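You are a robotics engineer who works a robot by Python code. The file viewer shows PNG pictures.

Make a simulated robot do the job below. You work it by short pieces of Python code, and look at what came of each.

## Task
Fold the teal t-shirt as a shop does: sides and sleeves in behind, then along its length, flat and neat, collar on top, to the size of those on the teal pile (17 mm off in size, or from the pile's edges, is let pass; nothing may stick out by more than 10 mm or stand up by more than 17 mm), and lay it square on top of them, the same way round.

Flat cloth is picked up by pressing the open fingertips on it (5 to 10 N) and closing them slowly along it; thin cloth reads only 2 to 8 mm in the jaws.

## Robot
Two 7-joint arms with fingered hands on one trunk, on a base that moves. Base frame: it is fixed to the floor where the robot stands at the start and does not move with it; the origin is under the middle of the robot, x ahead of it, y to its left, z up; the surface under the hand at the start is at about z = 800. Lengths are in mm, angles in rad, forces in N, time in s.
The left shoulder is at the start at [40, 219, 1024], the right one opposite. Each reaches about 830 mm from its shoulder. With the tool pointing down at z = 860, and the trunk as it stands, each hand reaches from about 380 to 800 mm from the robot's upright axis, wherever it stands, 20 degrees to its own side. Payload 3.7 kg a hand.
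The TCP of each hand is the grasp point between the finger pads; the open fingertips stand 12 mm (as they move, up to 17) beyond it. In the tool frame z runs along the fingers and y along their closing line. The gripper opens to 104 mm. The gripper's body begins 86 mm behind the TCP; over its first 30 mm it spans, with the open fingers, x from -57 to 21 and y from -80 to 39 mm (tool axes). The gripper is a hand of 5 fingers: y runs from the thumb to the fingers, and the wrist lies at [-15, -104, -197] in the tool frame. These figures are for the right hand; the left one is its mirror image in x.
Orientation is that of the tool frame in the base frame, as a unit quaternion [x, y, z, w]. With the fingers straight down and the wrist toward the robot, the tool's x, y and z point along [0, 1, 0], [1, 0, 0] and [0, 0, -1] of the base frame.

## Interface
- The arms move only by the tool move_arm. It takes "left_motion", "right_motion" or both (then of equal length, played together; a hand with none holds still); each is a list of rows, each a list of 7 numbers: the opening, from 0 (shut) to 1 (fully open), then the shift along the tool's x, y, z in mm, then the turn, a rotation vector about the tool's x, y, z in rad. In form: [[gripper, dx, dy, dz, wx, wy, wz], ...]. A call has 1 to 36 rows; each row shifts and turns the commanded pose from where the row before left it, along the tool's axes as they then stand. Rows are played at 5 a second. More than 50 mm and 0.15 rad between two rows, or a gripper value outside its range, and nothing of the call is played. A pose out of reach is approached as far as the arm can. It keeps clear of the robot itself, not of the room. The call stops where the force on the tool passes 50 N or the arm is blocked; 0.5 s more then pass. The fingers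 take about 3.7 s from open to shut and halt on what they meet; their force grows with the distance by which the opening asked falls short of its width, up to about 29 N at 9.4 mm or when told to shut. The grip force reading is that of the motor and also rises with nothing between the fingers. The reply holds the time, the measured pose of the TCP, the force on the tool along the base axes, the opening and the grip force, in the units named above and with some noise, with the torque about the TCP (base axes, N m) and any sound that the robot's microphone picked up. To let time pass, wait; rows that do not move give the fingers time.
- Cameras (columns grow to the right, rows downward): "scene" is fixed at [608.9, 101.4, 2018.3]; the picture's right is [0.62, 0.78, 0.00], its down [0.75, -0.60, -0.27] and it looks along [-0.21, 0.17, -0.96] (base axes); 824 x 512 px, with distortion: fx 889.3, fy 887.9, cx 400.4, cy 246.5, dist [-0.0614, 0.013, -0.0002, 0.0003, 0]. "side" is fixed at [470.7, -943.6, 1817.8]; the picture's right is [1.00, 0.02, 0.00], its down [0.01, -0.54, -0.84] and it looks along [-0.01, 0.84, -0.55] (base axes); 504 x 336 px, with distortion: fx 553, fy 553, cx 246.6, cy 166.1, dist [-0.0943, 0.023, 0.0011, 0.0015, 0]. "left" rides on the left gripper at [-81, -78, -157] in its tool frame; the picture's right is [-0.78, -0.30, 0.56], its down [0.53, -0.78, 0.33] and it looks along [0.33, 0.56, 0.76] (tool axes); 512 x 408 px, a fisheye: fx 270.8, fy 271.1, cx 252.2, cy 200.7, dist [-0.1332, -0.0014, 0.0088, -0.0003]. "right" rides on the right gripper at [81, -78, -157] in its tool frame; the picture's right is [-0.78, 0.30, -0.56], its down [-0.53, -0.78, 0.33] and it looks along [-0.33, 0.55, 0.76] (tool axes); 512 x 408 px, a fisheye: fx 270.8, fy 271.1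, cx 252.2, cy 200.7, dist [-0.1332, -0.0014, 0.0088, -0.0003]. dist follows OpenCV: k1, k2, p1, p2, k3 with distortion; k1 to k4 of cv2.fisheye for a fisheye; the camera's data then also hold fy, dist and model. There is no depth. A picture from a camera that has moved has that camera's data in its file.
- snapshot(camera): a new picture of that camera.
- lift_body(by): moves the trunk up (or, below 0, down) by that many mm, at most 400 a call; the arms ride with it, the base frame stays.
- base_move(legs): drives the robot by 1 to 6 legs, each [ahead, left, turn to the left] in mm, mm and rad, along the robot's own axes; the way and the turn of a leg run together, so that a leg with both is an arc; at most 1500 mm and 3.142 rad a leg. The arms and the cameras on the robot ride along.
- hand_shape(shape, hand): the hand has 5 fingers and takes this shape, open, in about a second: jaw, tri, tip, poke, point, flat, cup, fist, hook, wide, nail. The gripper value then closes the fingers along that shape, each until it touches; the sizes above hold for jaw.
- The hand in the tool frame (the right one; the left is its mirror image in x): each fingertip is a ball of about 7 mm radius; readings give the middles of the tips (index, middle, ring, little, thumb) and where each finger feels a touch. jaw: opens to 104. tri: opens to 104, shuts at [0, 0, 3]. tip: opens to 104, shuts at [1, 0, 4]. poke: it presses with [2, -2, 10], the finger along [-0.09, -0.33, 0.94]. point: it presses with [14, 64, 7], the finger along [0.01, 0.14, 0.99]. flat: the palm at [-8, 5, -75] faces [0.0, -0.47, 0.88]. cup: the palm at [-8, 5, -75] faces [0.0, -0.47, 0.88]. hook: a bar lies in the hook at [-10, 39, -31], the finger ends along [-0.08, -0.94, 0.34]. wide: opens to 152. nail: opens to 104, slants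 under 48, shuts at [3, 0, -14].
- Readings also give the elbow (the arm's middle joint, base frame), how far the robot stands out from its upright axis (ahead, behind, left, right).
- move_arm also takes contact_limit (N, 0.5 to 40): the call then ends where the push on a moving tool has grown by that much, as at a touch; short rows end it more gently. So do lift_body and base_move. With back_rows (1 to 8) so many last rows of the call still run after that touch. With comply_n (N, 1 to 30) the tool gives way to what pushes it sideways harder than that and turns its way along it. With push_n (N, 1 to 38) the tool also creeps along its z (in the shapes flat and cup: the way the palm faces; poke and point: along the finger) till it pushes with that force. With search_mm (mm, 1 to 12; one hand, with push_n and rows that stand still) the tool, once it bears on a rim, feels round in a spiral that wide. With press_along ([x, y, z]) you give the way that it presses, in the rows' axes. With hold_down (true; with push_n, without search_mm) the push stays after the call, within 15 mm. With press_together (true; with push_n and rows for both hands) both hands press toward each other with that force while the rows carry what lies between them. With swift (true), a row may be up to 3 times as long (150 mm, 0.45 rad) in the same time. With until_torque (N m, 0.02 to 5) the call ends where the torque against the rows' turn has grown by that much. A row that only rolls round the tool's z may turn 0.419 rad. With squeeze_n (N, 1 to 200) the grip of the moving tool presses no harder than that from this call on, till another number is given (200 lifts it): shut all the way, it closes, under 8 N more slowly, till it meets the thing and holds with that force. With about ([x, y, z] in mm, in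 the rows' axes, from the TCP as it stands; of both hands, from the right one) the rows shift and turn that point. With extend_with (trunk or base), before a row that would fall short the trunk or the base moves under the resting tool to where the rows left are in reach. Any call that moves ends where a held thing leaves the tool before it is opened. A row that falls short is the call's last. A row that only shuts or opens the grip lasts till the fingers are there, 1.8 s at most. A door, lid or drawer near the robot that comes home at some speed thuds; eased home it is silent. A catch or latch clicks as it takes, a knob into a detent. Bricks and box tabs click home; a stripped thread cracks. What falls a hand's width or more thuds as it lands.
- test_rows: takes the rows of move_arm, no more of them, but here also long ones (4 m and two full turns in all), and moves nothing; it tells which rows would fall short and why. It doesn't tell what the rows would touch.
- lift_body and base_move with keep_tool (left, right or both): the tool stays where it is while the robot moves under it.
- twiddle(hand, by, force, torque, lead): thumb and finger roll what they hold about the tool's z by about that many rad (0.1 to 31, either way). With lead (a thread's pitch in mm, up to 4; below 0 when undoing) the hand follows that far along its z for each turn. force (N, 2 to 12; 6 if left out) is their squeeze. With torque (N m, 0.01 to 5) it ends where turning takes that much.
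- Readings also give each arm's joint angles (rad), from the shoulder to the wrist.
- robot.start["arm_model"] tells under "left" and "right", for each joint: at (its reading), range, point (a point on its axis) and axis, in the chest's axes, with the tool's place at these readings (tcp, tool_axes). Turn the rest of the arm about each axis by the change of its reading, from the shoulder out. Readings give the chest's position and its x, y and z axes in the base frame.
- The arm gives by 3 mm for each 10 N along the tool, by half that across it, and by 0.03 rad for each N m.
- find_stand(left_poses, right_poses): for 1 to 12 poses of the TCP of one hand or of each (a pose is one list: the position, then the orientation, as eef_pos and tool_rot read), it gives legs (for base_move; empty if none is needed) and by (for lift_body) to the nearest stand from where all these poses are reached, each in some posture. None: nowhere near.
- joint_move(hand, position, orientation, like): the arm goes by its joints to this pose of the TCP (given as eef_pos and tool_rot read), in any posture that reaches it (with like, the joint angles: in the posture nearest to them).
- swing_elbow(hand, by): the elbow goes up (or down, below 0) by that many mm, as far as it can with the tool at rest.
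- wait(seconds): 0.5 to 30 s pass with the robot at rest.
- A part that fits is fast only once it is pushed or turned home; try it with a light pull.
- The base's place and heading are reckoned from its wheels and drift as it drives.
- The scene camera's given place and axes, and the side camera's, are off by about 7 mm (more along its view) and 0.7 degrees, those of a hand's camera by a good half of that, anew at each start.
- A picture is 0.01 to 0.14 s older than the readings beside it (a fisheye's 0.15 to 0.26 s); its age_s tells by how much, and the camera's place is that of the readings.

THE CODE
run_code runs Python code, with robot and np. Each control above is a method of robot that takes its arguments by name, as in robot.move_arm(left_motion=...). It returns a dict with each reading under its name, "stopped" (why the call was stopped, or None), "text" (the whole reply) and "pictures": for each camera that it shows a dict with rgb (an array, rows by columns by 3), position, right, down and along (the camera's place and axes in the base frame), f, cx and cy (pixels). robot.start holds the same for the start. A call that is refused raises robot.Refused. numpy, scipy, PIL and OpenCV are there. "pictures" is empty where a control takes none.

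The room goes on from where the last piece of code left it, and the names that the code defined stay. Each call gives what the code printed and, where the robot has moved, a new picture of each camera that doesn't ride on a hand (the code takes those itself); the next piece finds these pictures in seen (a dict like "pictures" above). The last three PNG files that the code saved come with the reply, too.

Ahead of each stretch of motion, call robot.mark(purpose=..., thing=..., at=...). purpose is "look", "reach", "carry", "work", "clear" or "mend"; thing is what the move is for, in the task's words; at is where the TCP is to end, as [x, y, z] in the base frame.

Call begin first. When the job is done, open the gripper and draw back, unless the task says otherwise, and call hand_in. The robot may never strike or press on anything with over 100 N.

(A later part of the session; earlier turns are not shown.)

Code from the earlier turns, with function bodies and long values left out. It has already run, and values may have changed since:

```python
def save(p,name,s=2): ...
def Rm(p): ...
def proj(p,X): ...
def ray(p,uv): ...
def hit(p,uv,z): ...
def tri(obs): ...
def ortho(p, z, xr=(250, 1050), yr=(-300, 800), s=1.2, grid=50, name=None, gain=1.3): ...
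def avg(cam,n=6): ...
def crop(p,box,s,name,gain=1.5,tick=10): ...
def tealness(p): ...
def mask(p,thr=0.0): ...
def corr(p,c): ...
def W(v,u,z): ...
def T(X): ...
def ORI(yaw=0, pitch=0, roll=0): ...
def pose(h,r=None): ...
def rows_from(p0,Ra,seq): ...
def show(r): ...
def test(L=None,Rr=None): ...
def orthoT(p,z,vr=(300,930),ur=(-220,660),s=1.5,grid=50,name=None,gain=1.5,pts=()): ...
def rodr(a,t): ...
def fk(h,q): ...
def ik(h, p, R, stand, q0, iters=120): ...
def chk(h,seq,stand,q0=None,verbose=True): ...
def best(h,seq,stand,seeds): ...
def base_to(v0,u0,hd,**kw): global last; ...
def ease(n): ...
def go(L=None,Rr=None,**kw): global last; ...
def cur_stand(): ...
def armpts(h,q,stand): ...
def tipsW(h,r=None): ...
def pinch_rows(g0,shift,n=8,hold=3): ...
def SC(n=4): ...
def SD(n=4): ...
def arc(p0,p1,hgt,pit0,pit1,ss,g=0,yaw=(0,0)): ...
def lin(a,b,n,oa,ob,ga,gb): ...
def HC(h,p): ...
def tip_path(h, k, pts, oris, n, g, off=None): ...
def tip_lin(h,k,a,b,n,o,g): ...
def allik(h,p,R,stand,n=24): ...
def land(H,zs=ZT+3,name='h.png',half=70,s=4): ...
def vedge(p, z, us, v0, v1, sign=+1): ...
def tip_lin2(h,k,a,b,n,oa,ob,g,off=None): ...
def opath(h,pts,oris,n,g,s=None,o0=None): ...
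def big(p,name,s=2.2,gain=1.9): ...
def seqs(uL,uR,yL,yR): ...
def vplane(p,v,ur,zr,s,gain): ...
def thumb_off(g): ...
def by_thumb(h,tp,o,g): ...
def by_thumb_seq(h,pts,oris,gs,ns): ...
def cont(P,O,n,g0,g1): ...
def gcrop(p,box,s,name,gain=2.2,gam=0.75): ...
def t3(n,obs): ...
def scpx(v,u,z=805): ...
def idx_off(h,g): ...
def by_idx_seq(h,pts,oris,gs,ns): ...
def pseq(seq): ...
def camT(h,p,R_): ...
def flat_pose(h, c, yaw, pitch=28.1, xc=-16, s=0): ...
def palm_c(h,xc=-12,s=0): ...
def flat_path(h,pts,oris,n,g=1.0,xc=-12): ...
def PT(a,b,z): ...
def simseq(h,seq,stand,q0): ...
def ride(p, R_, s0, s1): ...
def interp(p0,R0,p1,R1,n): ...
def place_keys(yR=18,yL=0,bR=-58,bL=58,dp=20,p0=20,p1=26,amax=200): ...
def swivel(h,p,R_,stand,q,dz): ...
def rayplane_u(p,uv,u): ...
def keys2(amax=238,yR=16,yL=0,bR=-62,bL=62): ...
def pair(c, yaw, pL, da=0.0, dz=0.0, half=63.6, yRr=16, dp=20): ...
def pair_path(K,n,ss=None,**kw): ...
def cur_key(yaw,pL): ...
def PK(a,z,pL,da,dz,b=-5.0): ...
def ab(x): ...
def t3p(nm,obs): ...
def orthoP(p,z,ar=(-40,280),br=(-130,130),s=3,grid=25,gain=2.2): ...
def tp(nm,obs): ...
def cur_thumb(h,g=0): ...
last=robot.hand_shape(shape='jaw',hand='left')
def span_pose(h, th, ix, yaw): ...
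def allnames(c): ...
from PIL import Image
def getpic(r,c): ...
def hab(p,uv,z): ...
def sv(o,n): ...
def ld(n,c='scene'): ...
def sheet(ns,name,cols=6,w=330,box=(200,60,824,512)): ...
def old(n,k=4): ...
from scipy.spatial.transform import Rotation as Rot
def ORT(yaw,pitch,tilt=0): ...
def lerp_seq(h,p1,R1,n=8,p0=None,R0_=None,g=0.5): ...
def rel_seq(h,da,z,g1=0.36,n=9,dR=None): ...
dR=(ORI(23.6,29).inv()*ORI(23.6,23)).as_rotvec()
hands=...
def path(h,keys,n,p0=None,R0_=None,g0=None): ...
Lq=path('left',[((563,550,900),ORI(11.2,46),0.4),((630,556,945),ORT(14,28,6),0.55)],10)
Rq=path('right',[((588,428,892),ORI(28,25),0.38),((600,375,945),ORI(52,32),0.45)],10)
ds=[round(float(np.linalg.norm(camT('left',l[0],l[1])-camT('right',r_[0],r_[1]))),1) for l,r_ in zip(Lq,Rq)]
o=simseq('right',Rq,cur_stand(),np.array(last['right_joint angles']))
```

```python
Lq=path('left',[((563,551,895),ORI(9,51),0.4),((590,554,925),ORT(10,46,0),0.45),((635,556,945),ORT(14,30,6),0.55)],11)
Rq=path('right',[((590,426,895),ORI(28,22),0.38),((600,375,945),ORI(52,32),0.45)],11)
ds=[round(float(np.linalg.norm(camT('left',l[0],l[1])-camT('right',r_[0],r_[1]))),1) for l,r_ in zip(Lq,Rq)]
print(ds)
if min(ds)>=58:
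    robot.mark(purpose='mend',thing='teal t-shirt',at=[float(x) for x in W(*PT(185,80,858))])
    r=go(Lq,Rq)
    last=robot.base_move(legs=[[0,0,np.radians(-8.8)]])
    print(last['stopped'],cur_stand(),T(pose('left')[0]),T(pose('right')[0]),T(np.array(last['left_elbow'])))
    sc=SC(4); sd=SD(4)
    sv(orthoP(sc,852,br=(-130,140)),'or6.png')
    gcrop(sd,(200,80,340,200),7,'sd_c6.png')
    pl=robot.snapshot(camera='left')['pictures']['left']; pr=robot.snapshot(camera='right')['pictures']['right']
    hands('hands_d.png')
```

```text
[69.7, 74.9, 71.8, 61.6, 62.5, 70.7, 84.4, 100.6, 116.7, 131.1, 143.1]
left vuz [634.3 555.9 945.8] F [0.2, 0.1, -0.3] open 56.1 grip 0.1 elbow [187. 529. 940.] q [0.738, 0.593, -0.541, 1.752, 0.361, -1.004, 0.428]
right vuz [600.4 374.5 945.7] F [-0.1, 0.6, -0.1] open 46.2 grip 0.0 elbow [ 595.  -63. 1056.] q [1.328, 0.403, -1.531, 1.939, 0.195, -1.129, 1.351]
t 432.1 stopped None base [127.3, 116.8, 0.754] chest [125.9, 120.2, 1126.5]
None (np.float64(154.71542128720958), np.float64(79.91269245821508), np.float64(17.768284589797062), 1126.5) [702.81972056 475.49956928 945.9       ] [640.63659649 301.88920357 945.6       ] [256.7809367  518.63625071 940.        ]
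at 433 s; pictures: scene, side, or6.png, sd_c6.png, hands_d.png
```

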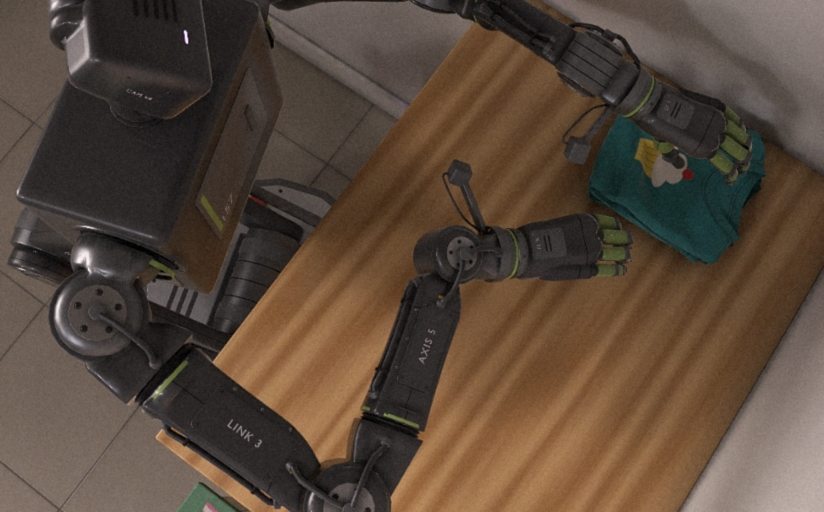

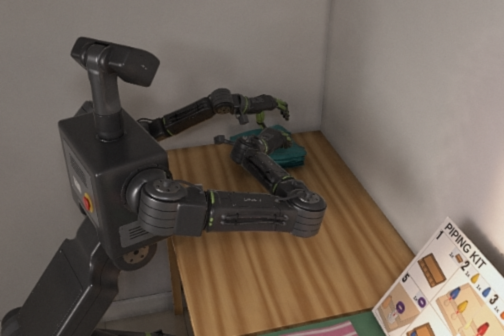

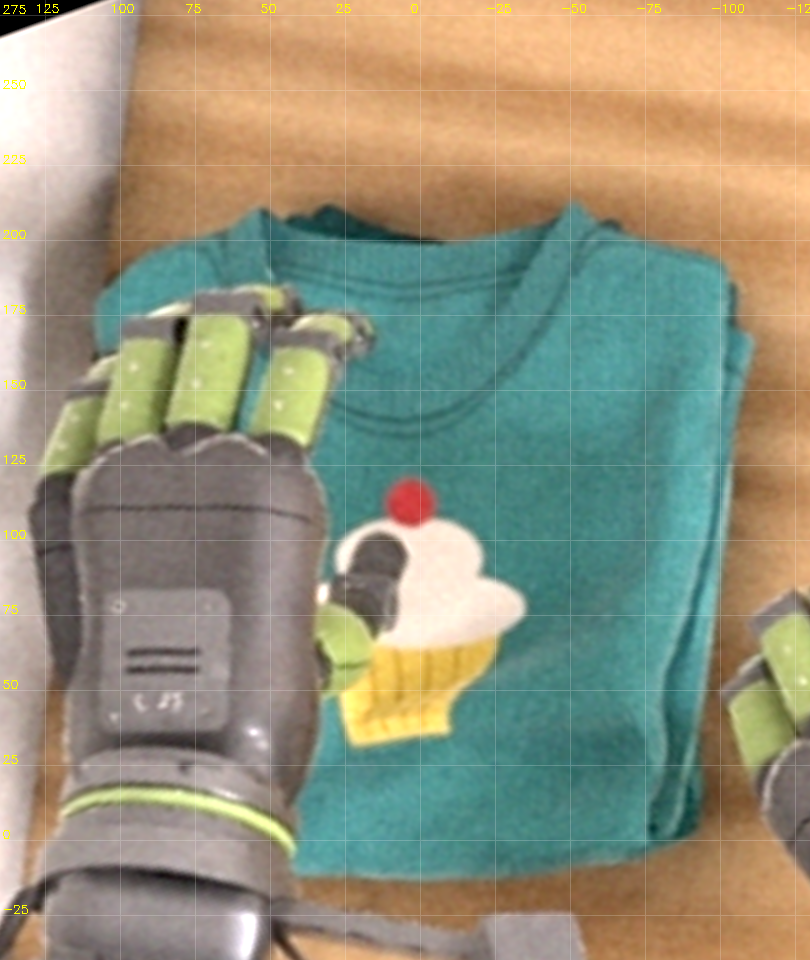

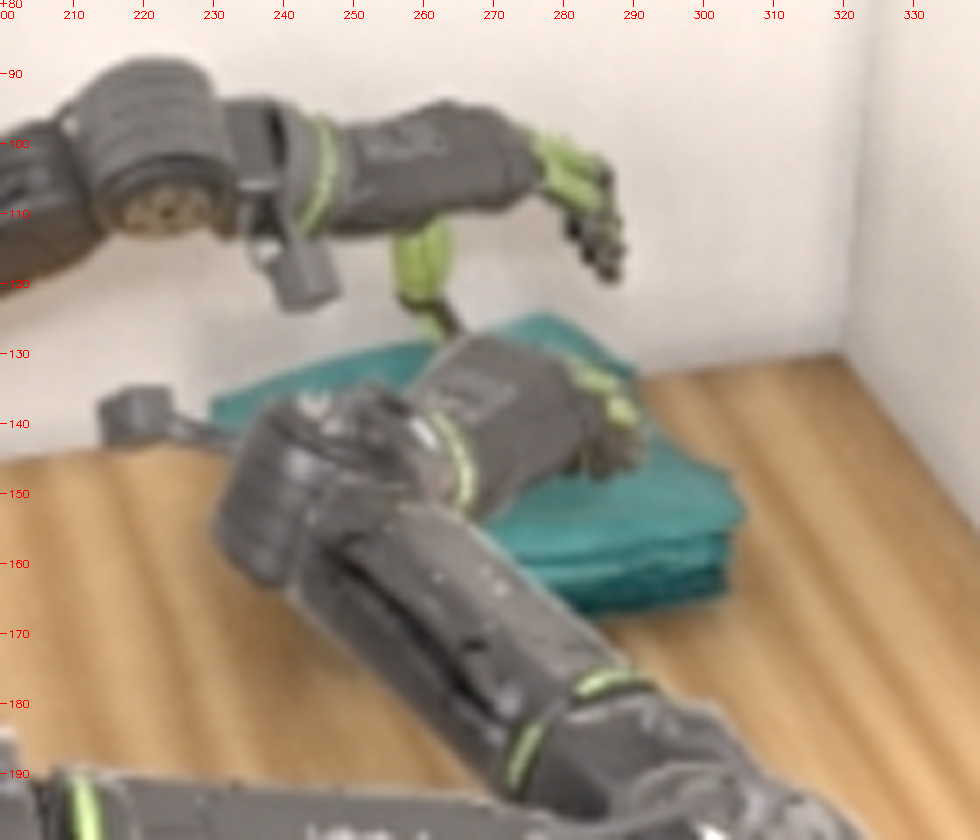

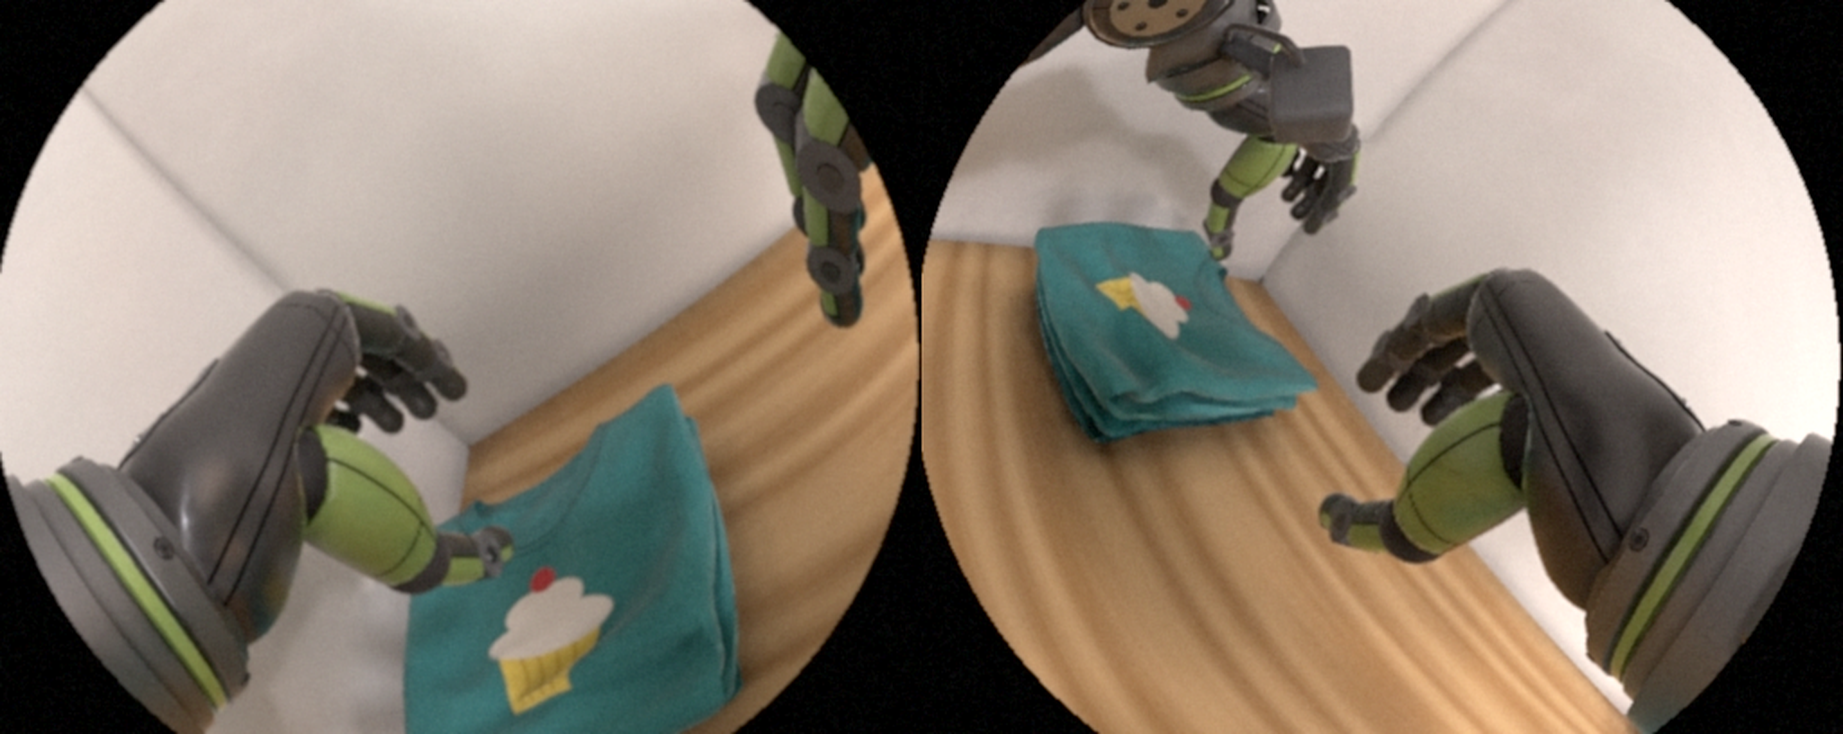

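```python
pl=avg('left',3); pr=avg('right',3)
cl=HC('left',pl); cr=HC('right',pr)
gcrop(pr,(50,110,240,260),6,'r_c.png')
gcrop(pl,(215,200,430,408),5,'l_c.png')
gcrop(sc,(570,150,780,290),6,'s_c.png')
```

```text
at 433 s; pictures: r_c.png, l_c.png, s_c.png
```

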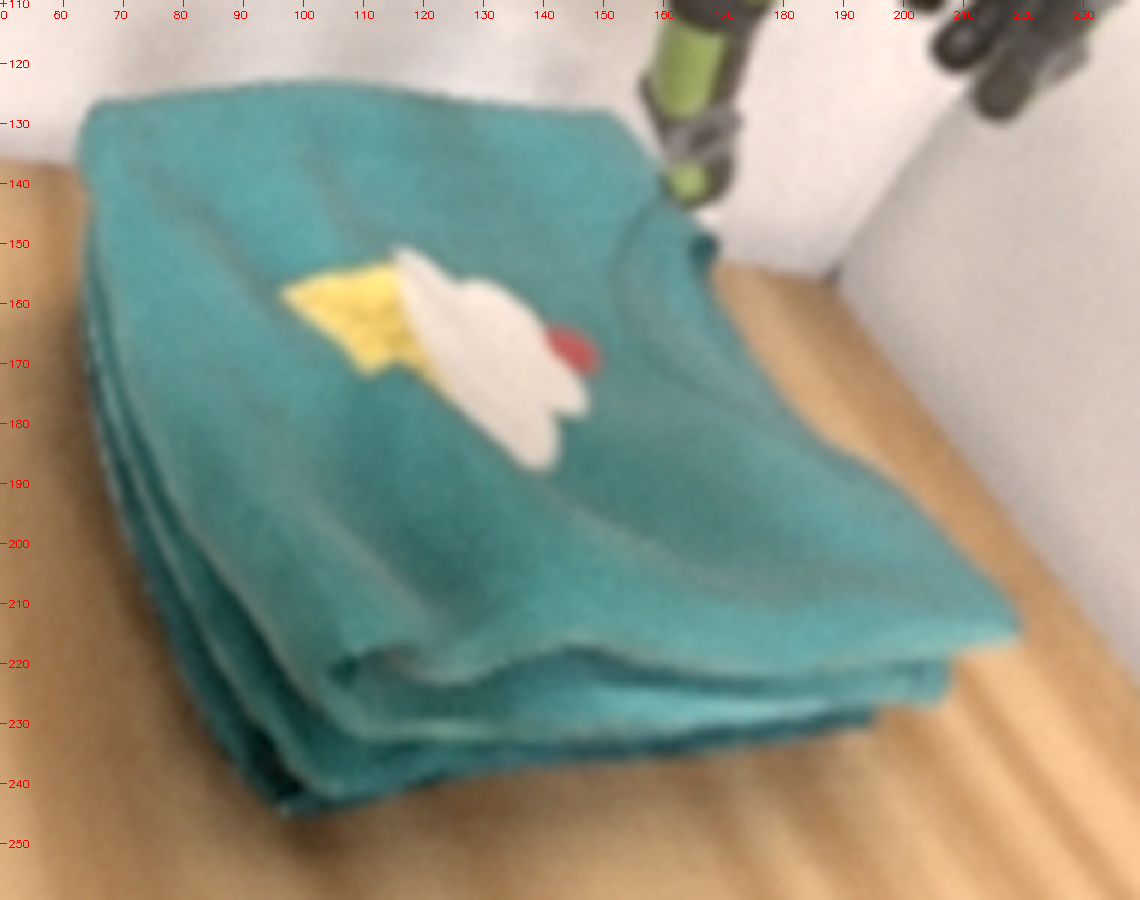

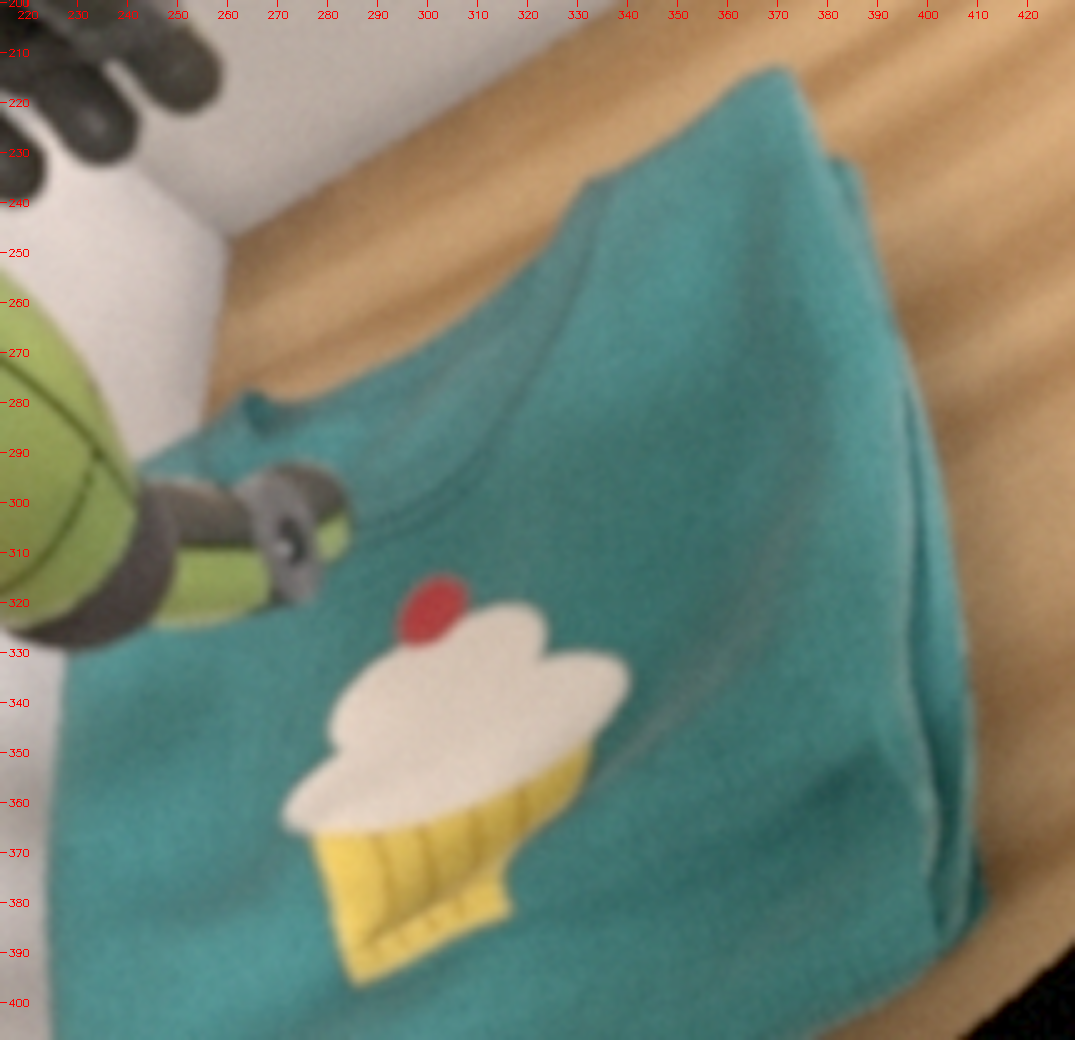

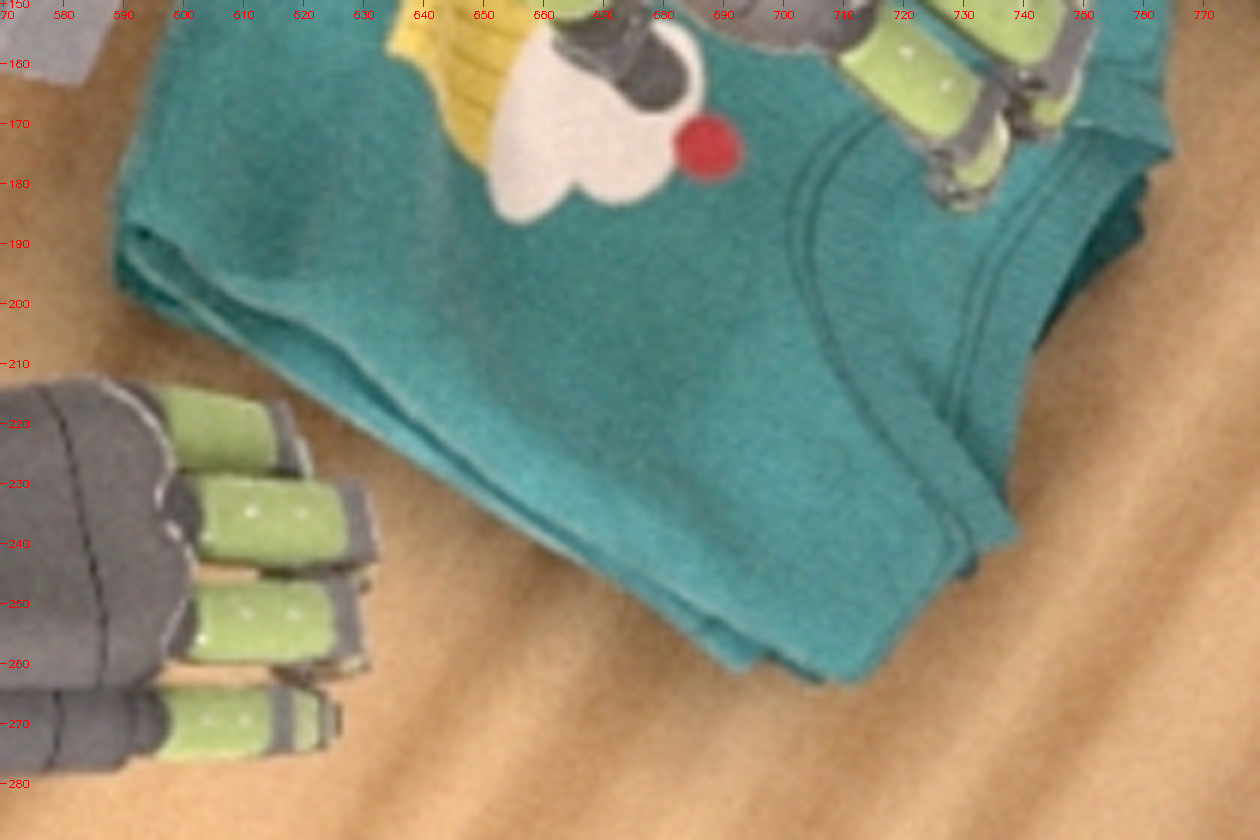

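```python
tp('cherry',[(sc,(687.5,174)),(cl,(301,321.5)),(cr,(145,168))])
tp('hem R',[(sc,(693,261)),(cl,(385,232)),(cr,(206.5,226))])
tp('sh R',[(sc,(712,263)),(cl,(371,213)),(cr,(219.5,214.5)),(sd,(306,152.5))])
tp('neck R',[(sc,(739,239)),(cl,(332,236))])
tp('neck L',[(sc,(764.5,175)),(cl,(264.5,277.5)),(cr,(168,149))])
tp('cup BL',[(sc,(643.5,139)),(cl,(285.5,396.5)),(cr,(96.5,158.5))])
tp('cup BR',[(sc,(634,158)),(cl,(317,382)),(cr,(110,172))])
tp('pile near R top',[(sc,(589,194)),(cl,(411,383)),(cr,(104,241))])
tp('my near R',[(sc,(590.5,188)),(cl,(403,390)),(cr,(104,223))])
tp('ridge R',[(sc,(626,206)),(cl,(396,345)),(cr,(145,217))])
sc5=dict(sc)
X=hit(sc,(758,134),860)
tp('sh L',[(cr,(151,128)),(sd,(277.5,124.5))])
def pj(p,a,b,z): return np.round(np.array(proj(p,W(*PT(a,b,z)))).reshape(-1),1)
for z in (855,860,865,870):
    b=108-0.4*(z-852); print(z,pj(sc,177,b,z),pj(cr,177,b,z),pj(sd,177,b,z))
```

```text
cherry abz [113.9  -3.9 858.5] [[0.4, 3.2], [3.3, -1.3], [-2.8, -4.6]]
hem R abz [ 170.2 -108.9  843.3] [[0.1, 1.9], [2.5, -2.0], [-2.7, -3.1]]
sh R abz [ 190.2 -106.2  859.8] [[-0.7, 1.7], [1.5, -1.9], [-2.6, -2.8], [0.3, 0.0]]
neck R abz [213.2 -49.6 848.4] [[0.1, -0.1], [0.2, -0.1]]
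neck L abz [211.3  48.6 853.8] [[0.3, 2.5], [1.9, 0.1], [-1.1, -2.8]]
cup BL abz [ 38.5  18.4 855.4] [[0.5, 2.4], [4.1, -2.2], [-3.0, -4.6]]
cup BR abz [ 37.9 -20.4 867.5] [[0.9, 3.0], [4.1, -1.2], [-3.0, -5.0]]
pile near R top abz [  6.5 -84.8 834.5] [[1.5, 3.8], [5.1, -1.8], [-4.9, -6.7]]
my near R abz [  1.9 -81.8 856.3] [[1.0, 1.4], [4.8, -3.3], [-3.8, -4.1]]
ridge R abz [ 51.2 -85.2 859.5] [[-2.3, 0.5], [3.4, -12.9], [-7.4, -3.7]]
sh L abz [169.4  70.4 876.2] [[0.3, -1.9], [0.2, 0.9]]
855 [757.3 132.5] [139.3 124.5] [275.1 125.6]
860 [758.2 132.3] [141.1 122.9] [275.3 124.7]
865 [759.  132.1] [142.9 121.2] [275.6 123.7]
870 [759.9 131.8] [144.8 119.6] [275.9 122.7]
at 433 s; pictures: none, as the robot has not moved
```

```python
from scipy.optimize import least_squares
def bundle(obs,cams,free,sig=6.0,zpri=None):
    names=list(obs); 
    def cam(k,x):
        c=dict(cams[k])
        if k in free:
            i=free.index(k); c['position']=np.array(c['position'],float)+x[3*i:3*i+3]
        return c
    X0=[]
    import io,contextlib
    for n in names:
        with contextlib.redirect_stdout(io.StringIO()):
            X0.append(np.array(tp(n,[(cams[k],uv) for k,uv in obs[n]]),float))
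    x0=np.concatenate([np.zeros(3*len(free))]+X0); nf=3*len(free)
    def f(x):
        r=list(x[:nf]/sig)
        for j,n in enumerate(names):
            X=x[nf+3*j:nf+3*j+3]
            for k,uv in obs[n]:
                r+=list((np.array(proj(cam(k,x),X)).reshape(-1)-np.array(uv))/(0.8 if k in('sc','sd') else 1.3))
            if zpri and n in zpri: r.append((X[2]-zpri[n][0])/zpri[n][1])
        return np.array(r)
    s=least_squares(f,x0); x=s.x
    offs={}
    for i,k in enumerate(free):
        d=x[3*i:3*i+3]; o=W(*PT(0,0,800)); q=ab(T(o+d)); offs[k]=d; print(k,'offset abz',q-np.array([0,0,800]))
    out={}
    for j,n in enumerate(names):
        out[n]=ab(T(x[nf+3*j:nf+3*j+3])); print(n,out[n])
    print('rms',np.sqrt(np.mean(s.fun**2)).round(2))
    return offs,out
obs={'cherry':[('sc',(687.5,174)),('l',(301,321.5)),('r',(145,168)),('sd',(270.8,143.3))],
'hemR':[('sc',(693,261)),('l',(385,232)),('r',(206.5,226))],
'shR':[('sc',(712,263)),('l',(371,213)),('r',(219.5,214.5)),('sd',(306,152.5))],
'neckR':[('sc',(739,239)),('l',(332,236)),('sd',(303.5,147))],
'neckL':[('sc',(764.5,175)),('l',(264.5,277.5)),('r',(168,149)),('sd',(290,132))],
'cupBL':[('sc',(643.5,139)),('l',(285.5,396.5)),('r',(96.5,158.5))],
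'cupBR':[('sc',(634,158)),('l',(317,382)),('r',(110,172))],
'pileNR':[('sc',(589,194)),('l',(411,383)),('r',(104,241))],
'myNR':[('sc',(590.5,188)),('l',(403,390)),('r',(104,223))]}
offs,out=bundle(obs,{'sc':sc,'sd':sd,'l':cl,'r':cr},['l','r'])
```

```text
l offset abz [-2.8  0.4 -2.1]
r offset abz [-8.4  7.7  1.6]
cherry [112.2   1.4 854.9]
hemR [ 169.7 -104.9  839.4]
shR [ 190.9 -102.2  855.9]
neckR [213.9 -47.8 843.7]
neckL [210.3  53.3 850.9]
cupBL [ 36.1  23.9 851.7]
cupBR [ 35.5 -15.5 864.1]
pileNR [  3.6 -80.4 830.5]
myNR [-7.000e-01 -7.750e+01  8.526e+02]
rms 0.56
at 433 s; pictures: none, as the robot has not moved
```

```python
def tcp_tip(pt,R_,off): return T(W(*pt)-R_.apply(np.array(off,float)))
RL=ORT(7.6,-8,20); gL=0.47
pL=tcp_tip(PT(208,79,872),RL,idx_off('left',gL))
print('L tcp',np.round(pL),ab(pL),'thumb',ab(T(W(*pL)+RL.apply(thumb_off(gL)))))
for nm,o in [('mid',(11,7+52*gL,4)),('ring',(28,8+52*gL,0)),('little',(43,10+47*gL,-16)),('knuckle',(58,35,-60)),('palm',(58,-30,-129))]:
    q=T(W(*pL)+RL.apply(o)); print(nm,np.round(q),ab(q))
RRr=ORT(82,48,0); gR=0.55
pR=tcp_tip(PT(158,-108,880),RRr,[0,7+52*gR,4])
print('R tcp',np.round(pR),ab(pR),'thumb',ab(T(W(*pR)+RRr.apply(thumb_off(gR)))))
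Lq=path('left',[((728,545,925),ORT(7.6,10,14),0.5),(pL,RL,gL)],14)
Rq=path('right',[((715,320,905),ORT(68,42),0.52),(pR,RRr,gR)],14)
st=cur_stand()
o=simseq('left',Lq,st,np.array(last['left_joint angles'])); print([(round(float(x[1]),1),int(x[3][1])) for x in o]); print(np.round(o[-1][4]))
o=simseq('right',Rq,st,np.array(last['right_joint angles'])); print([(round(float(x[1]),1),int(x[3][2])) for x in o]); print(np.round(o[-1][4]))
print([ab(camT('left',l[0],l[1])) for l in Lq[::4]+Lq[-1:]])
test(Lq,Rq)
```

```text
L tcp [747. 592. 882.] [177.6  83.3 881.9] thumb [145.2  84.2 884.1]
mid [776. 608. 878.] [208.8  95.  877.6]
ring [777. 623. 887.] [211.1 109.6 886.9]
little [778. 631. 907.] [213.6 118.3 906.9]
knuckle [787. 632. 953.] [222.9 117.3 952.5]
palm [ 736.  601. 1026.] [ 167.6   93.7 1025.8]
R tcp [749. 373. 856.] [ 150.8 -133.8  856.2] thumb [ 144.7 -155.6  827.3]
[(0.0, 520), (0.0, 521), (0.0, 522), (0.0, 521), (0.0, 520), (0.0, 517), (0.0, 514), (0.0, 509), (0.0, 504), (0.0, 497), (0.0, 488), (0.0, 479), (0.1, 469), (0.1, 457)]
[ 678.  529. 1085.]
[(0.0, 1053), (0.0, 1052), (0.0, 1051), (0.0, 1049), (0.0, 1046), (0.0, 1042), (0.0, 1036), (0.0, 1030), (0.0, 1023), (0.0, 1016), (0.0, 1009), (0.0, 1004), (0.1, 1001), (0.1, 999)]
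[734. 157. 911.]
[array([ -20.4, -113.4, 1036.9]), array([  20.7,  -91.3, 1044.1]), array([  71.4,  -67.1, 1037.9]), array([ 110.4,  -49.1, 1016.4]), array([ 117.1,  -46.5, 1011.5])]
every row is in reach
left fingertips at the last pose, as now bent (base frame): [[583.0, 788.0, 871.0], [577.0, 803.0, 877.0], [573.0, 818.0, 886.0], [574.0, 828.0, 902.0], [516.0, 764.0, 884.0]]
right fingertips at the last pose, as now bent (base frame): [[604.0, 591.0, 876.0], [621.0, 593.0, 876.0], [638.0, 593.0, 879.0], [654.0, 588.0, 889.0], [616.0, 551.0, 832.0]]
at 433 s; pictures: scene, side
```

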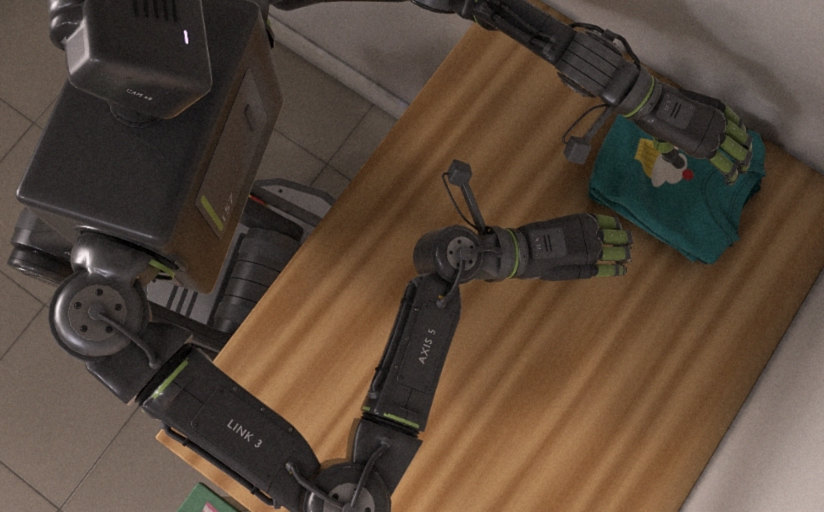

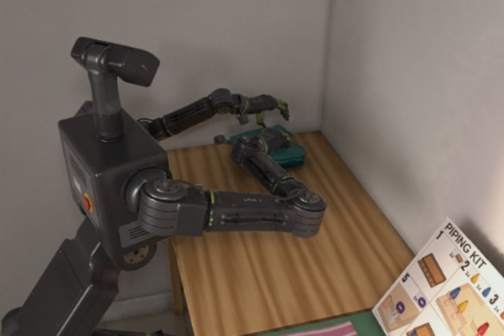

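```python
pL=tcp_tip(PT(208,72,874),RL,idx_off('left',gL))
Lq=path('left',[((728,540,925),ORT(7.6,10,14),0.5),(pL,RL,gL)],14)
robot.mark(purpose='mend',thing='teal t-shirt',at=[float(x) for x in W(*pL)])
r=go(Lq,Rq)
sc=SC(4); sd=SD(4)
gcrop(sc,(620,70,824,330),4,'s_c.png')
pl=avg('left',2); pr=avg('right',2)
hands('hands_e.png')
for uv in [(800,159),(700,99),(640,63)]: print(np.round(T(np.array(hit(sc,uv,796.5)).reshape(-1))))
```

```text
left vuz [749.  585.1 884.5] F [-0.3, 0.3, 0.2] open 50.4 grip 0.0 elbow [ 391.  458. 1060.] q [1.307, 0.267, -0.754, 0.579, 0.525, -1.185, -0.141]
right vuz [749.4 373.8 855.7] F [0.5, 0.5, -0.4] open 56.1 grip 0.1 elbow [ 542.  -49. 1003.] q [1.164, 0.127, -1.494, 0.681, 0.04, 0.572, 1.145]
t 436.7 stopped None base [129.1, 115.9, 0.596] chest [127.3, 120.7, 1126.6]
[823. 650. 796.]
[652. 647. 796.]
[547. 646. 796.]
at 437 s; pictures: scene, side, s_c.png, hands_e.png
```

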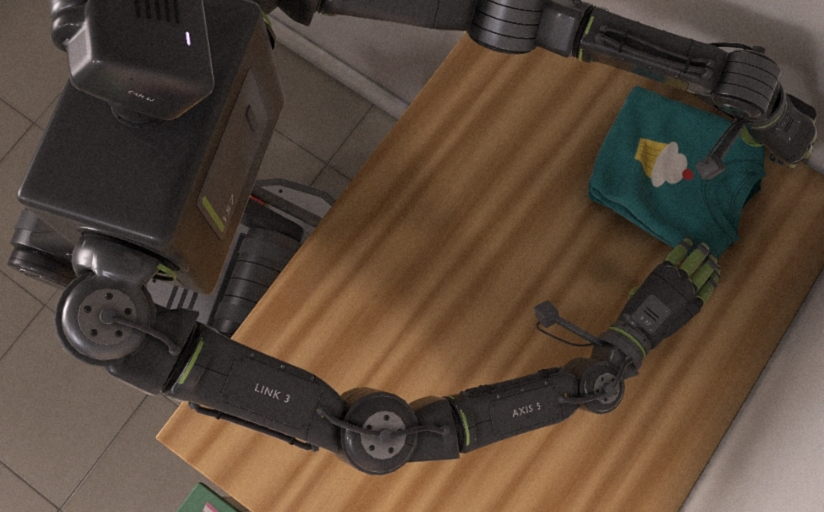

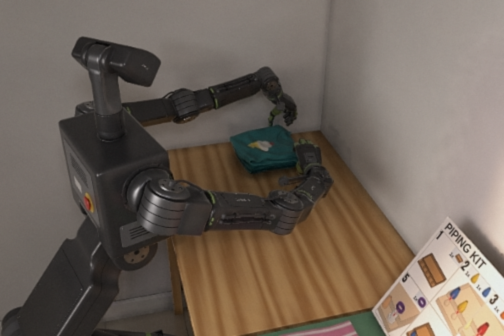

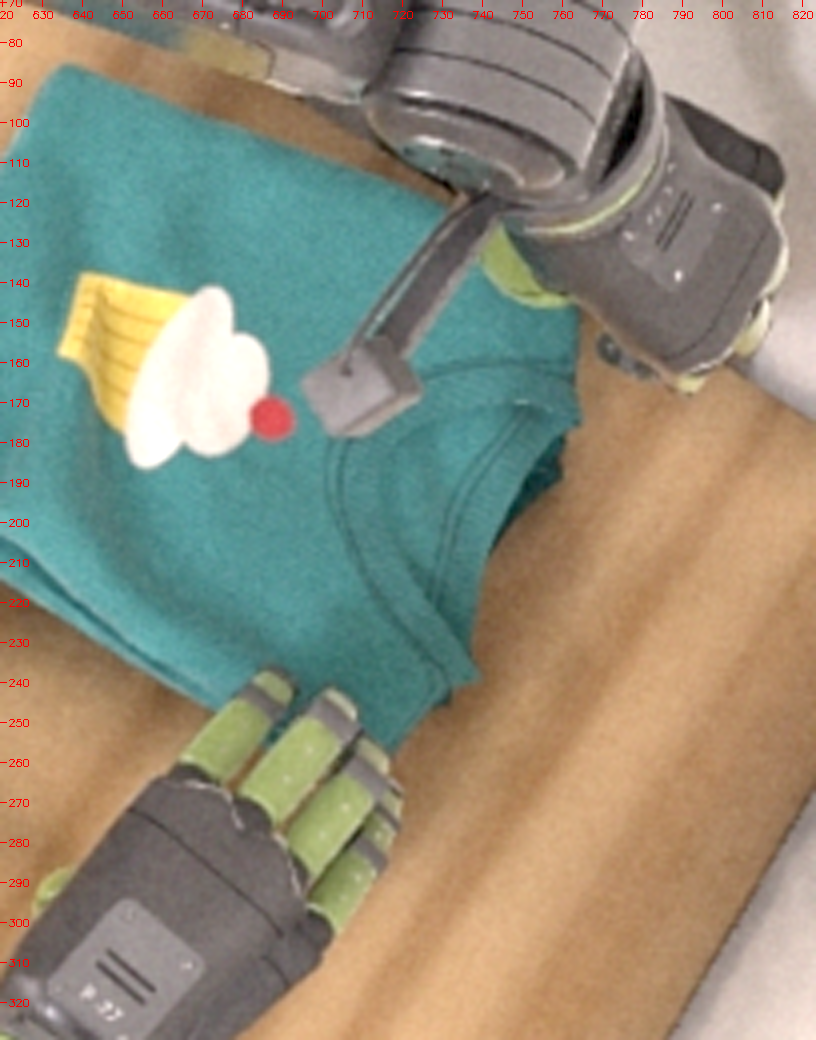

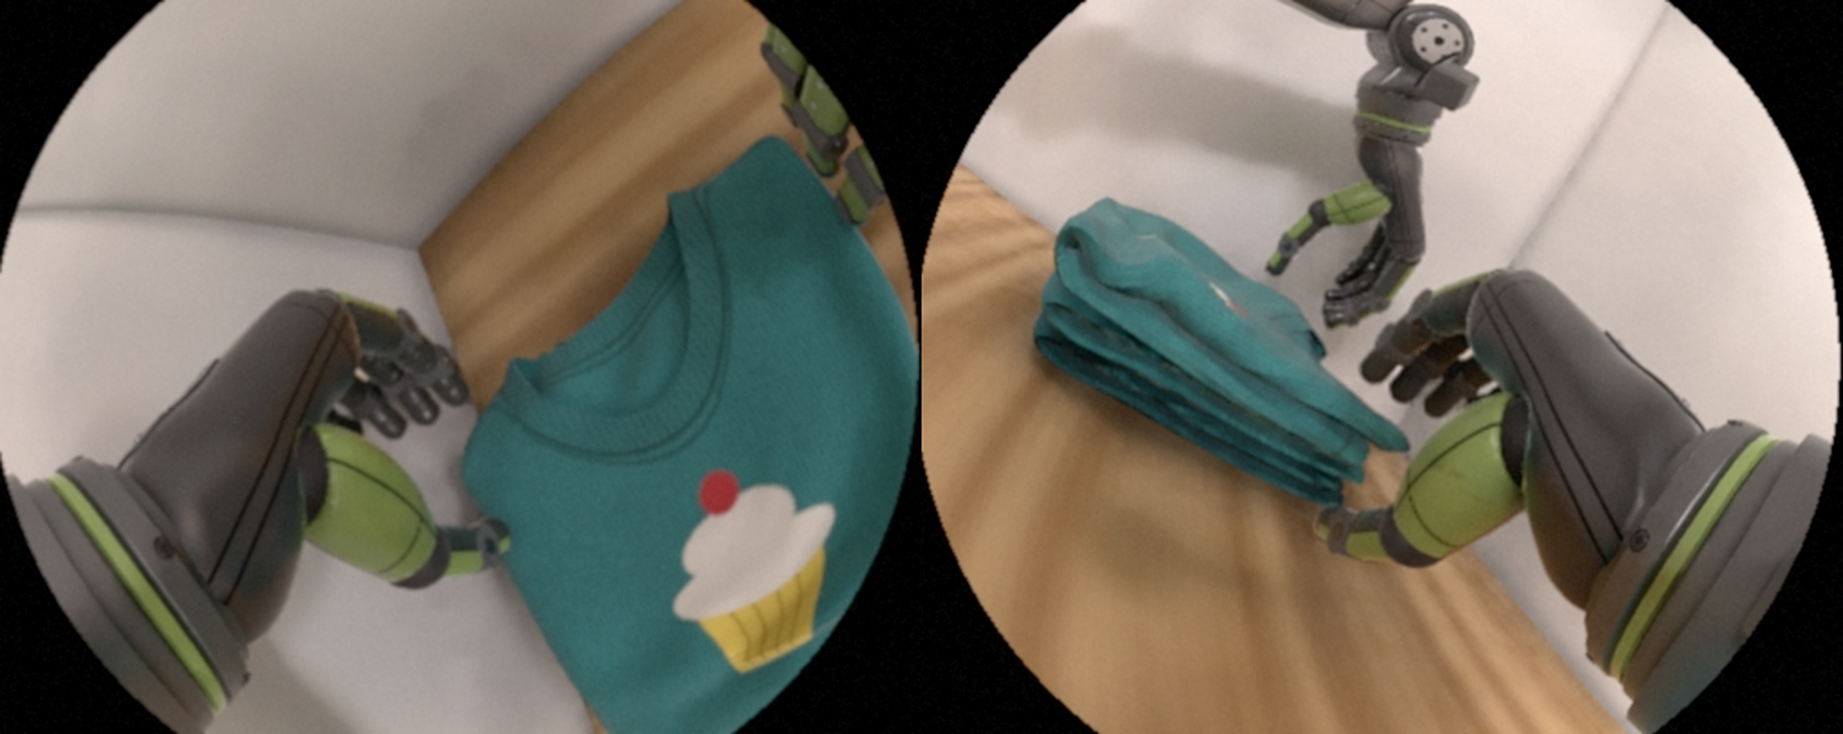

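```python
pl=avg('left',4); pr=avg('right',4); cl=HC('left',pl); cr=HC('right',pr)
gcrop(pr,(55,95,295,315),5,'r_c.png')
gcrop(pl,(200,60,480,390),4,'l_c.png')
gcrop(sd,(215,95,335,185),9,'d_c.png')
```

```text
at 437 s; pictures: r_c.png, l_c.png, d_c.png
```

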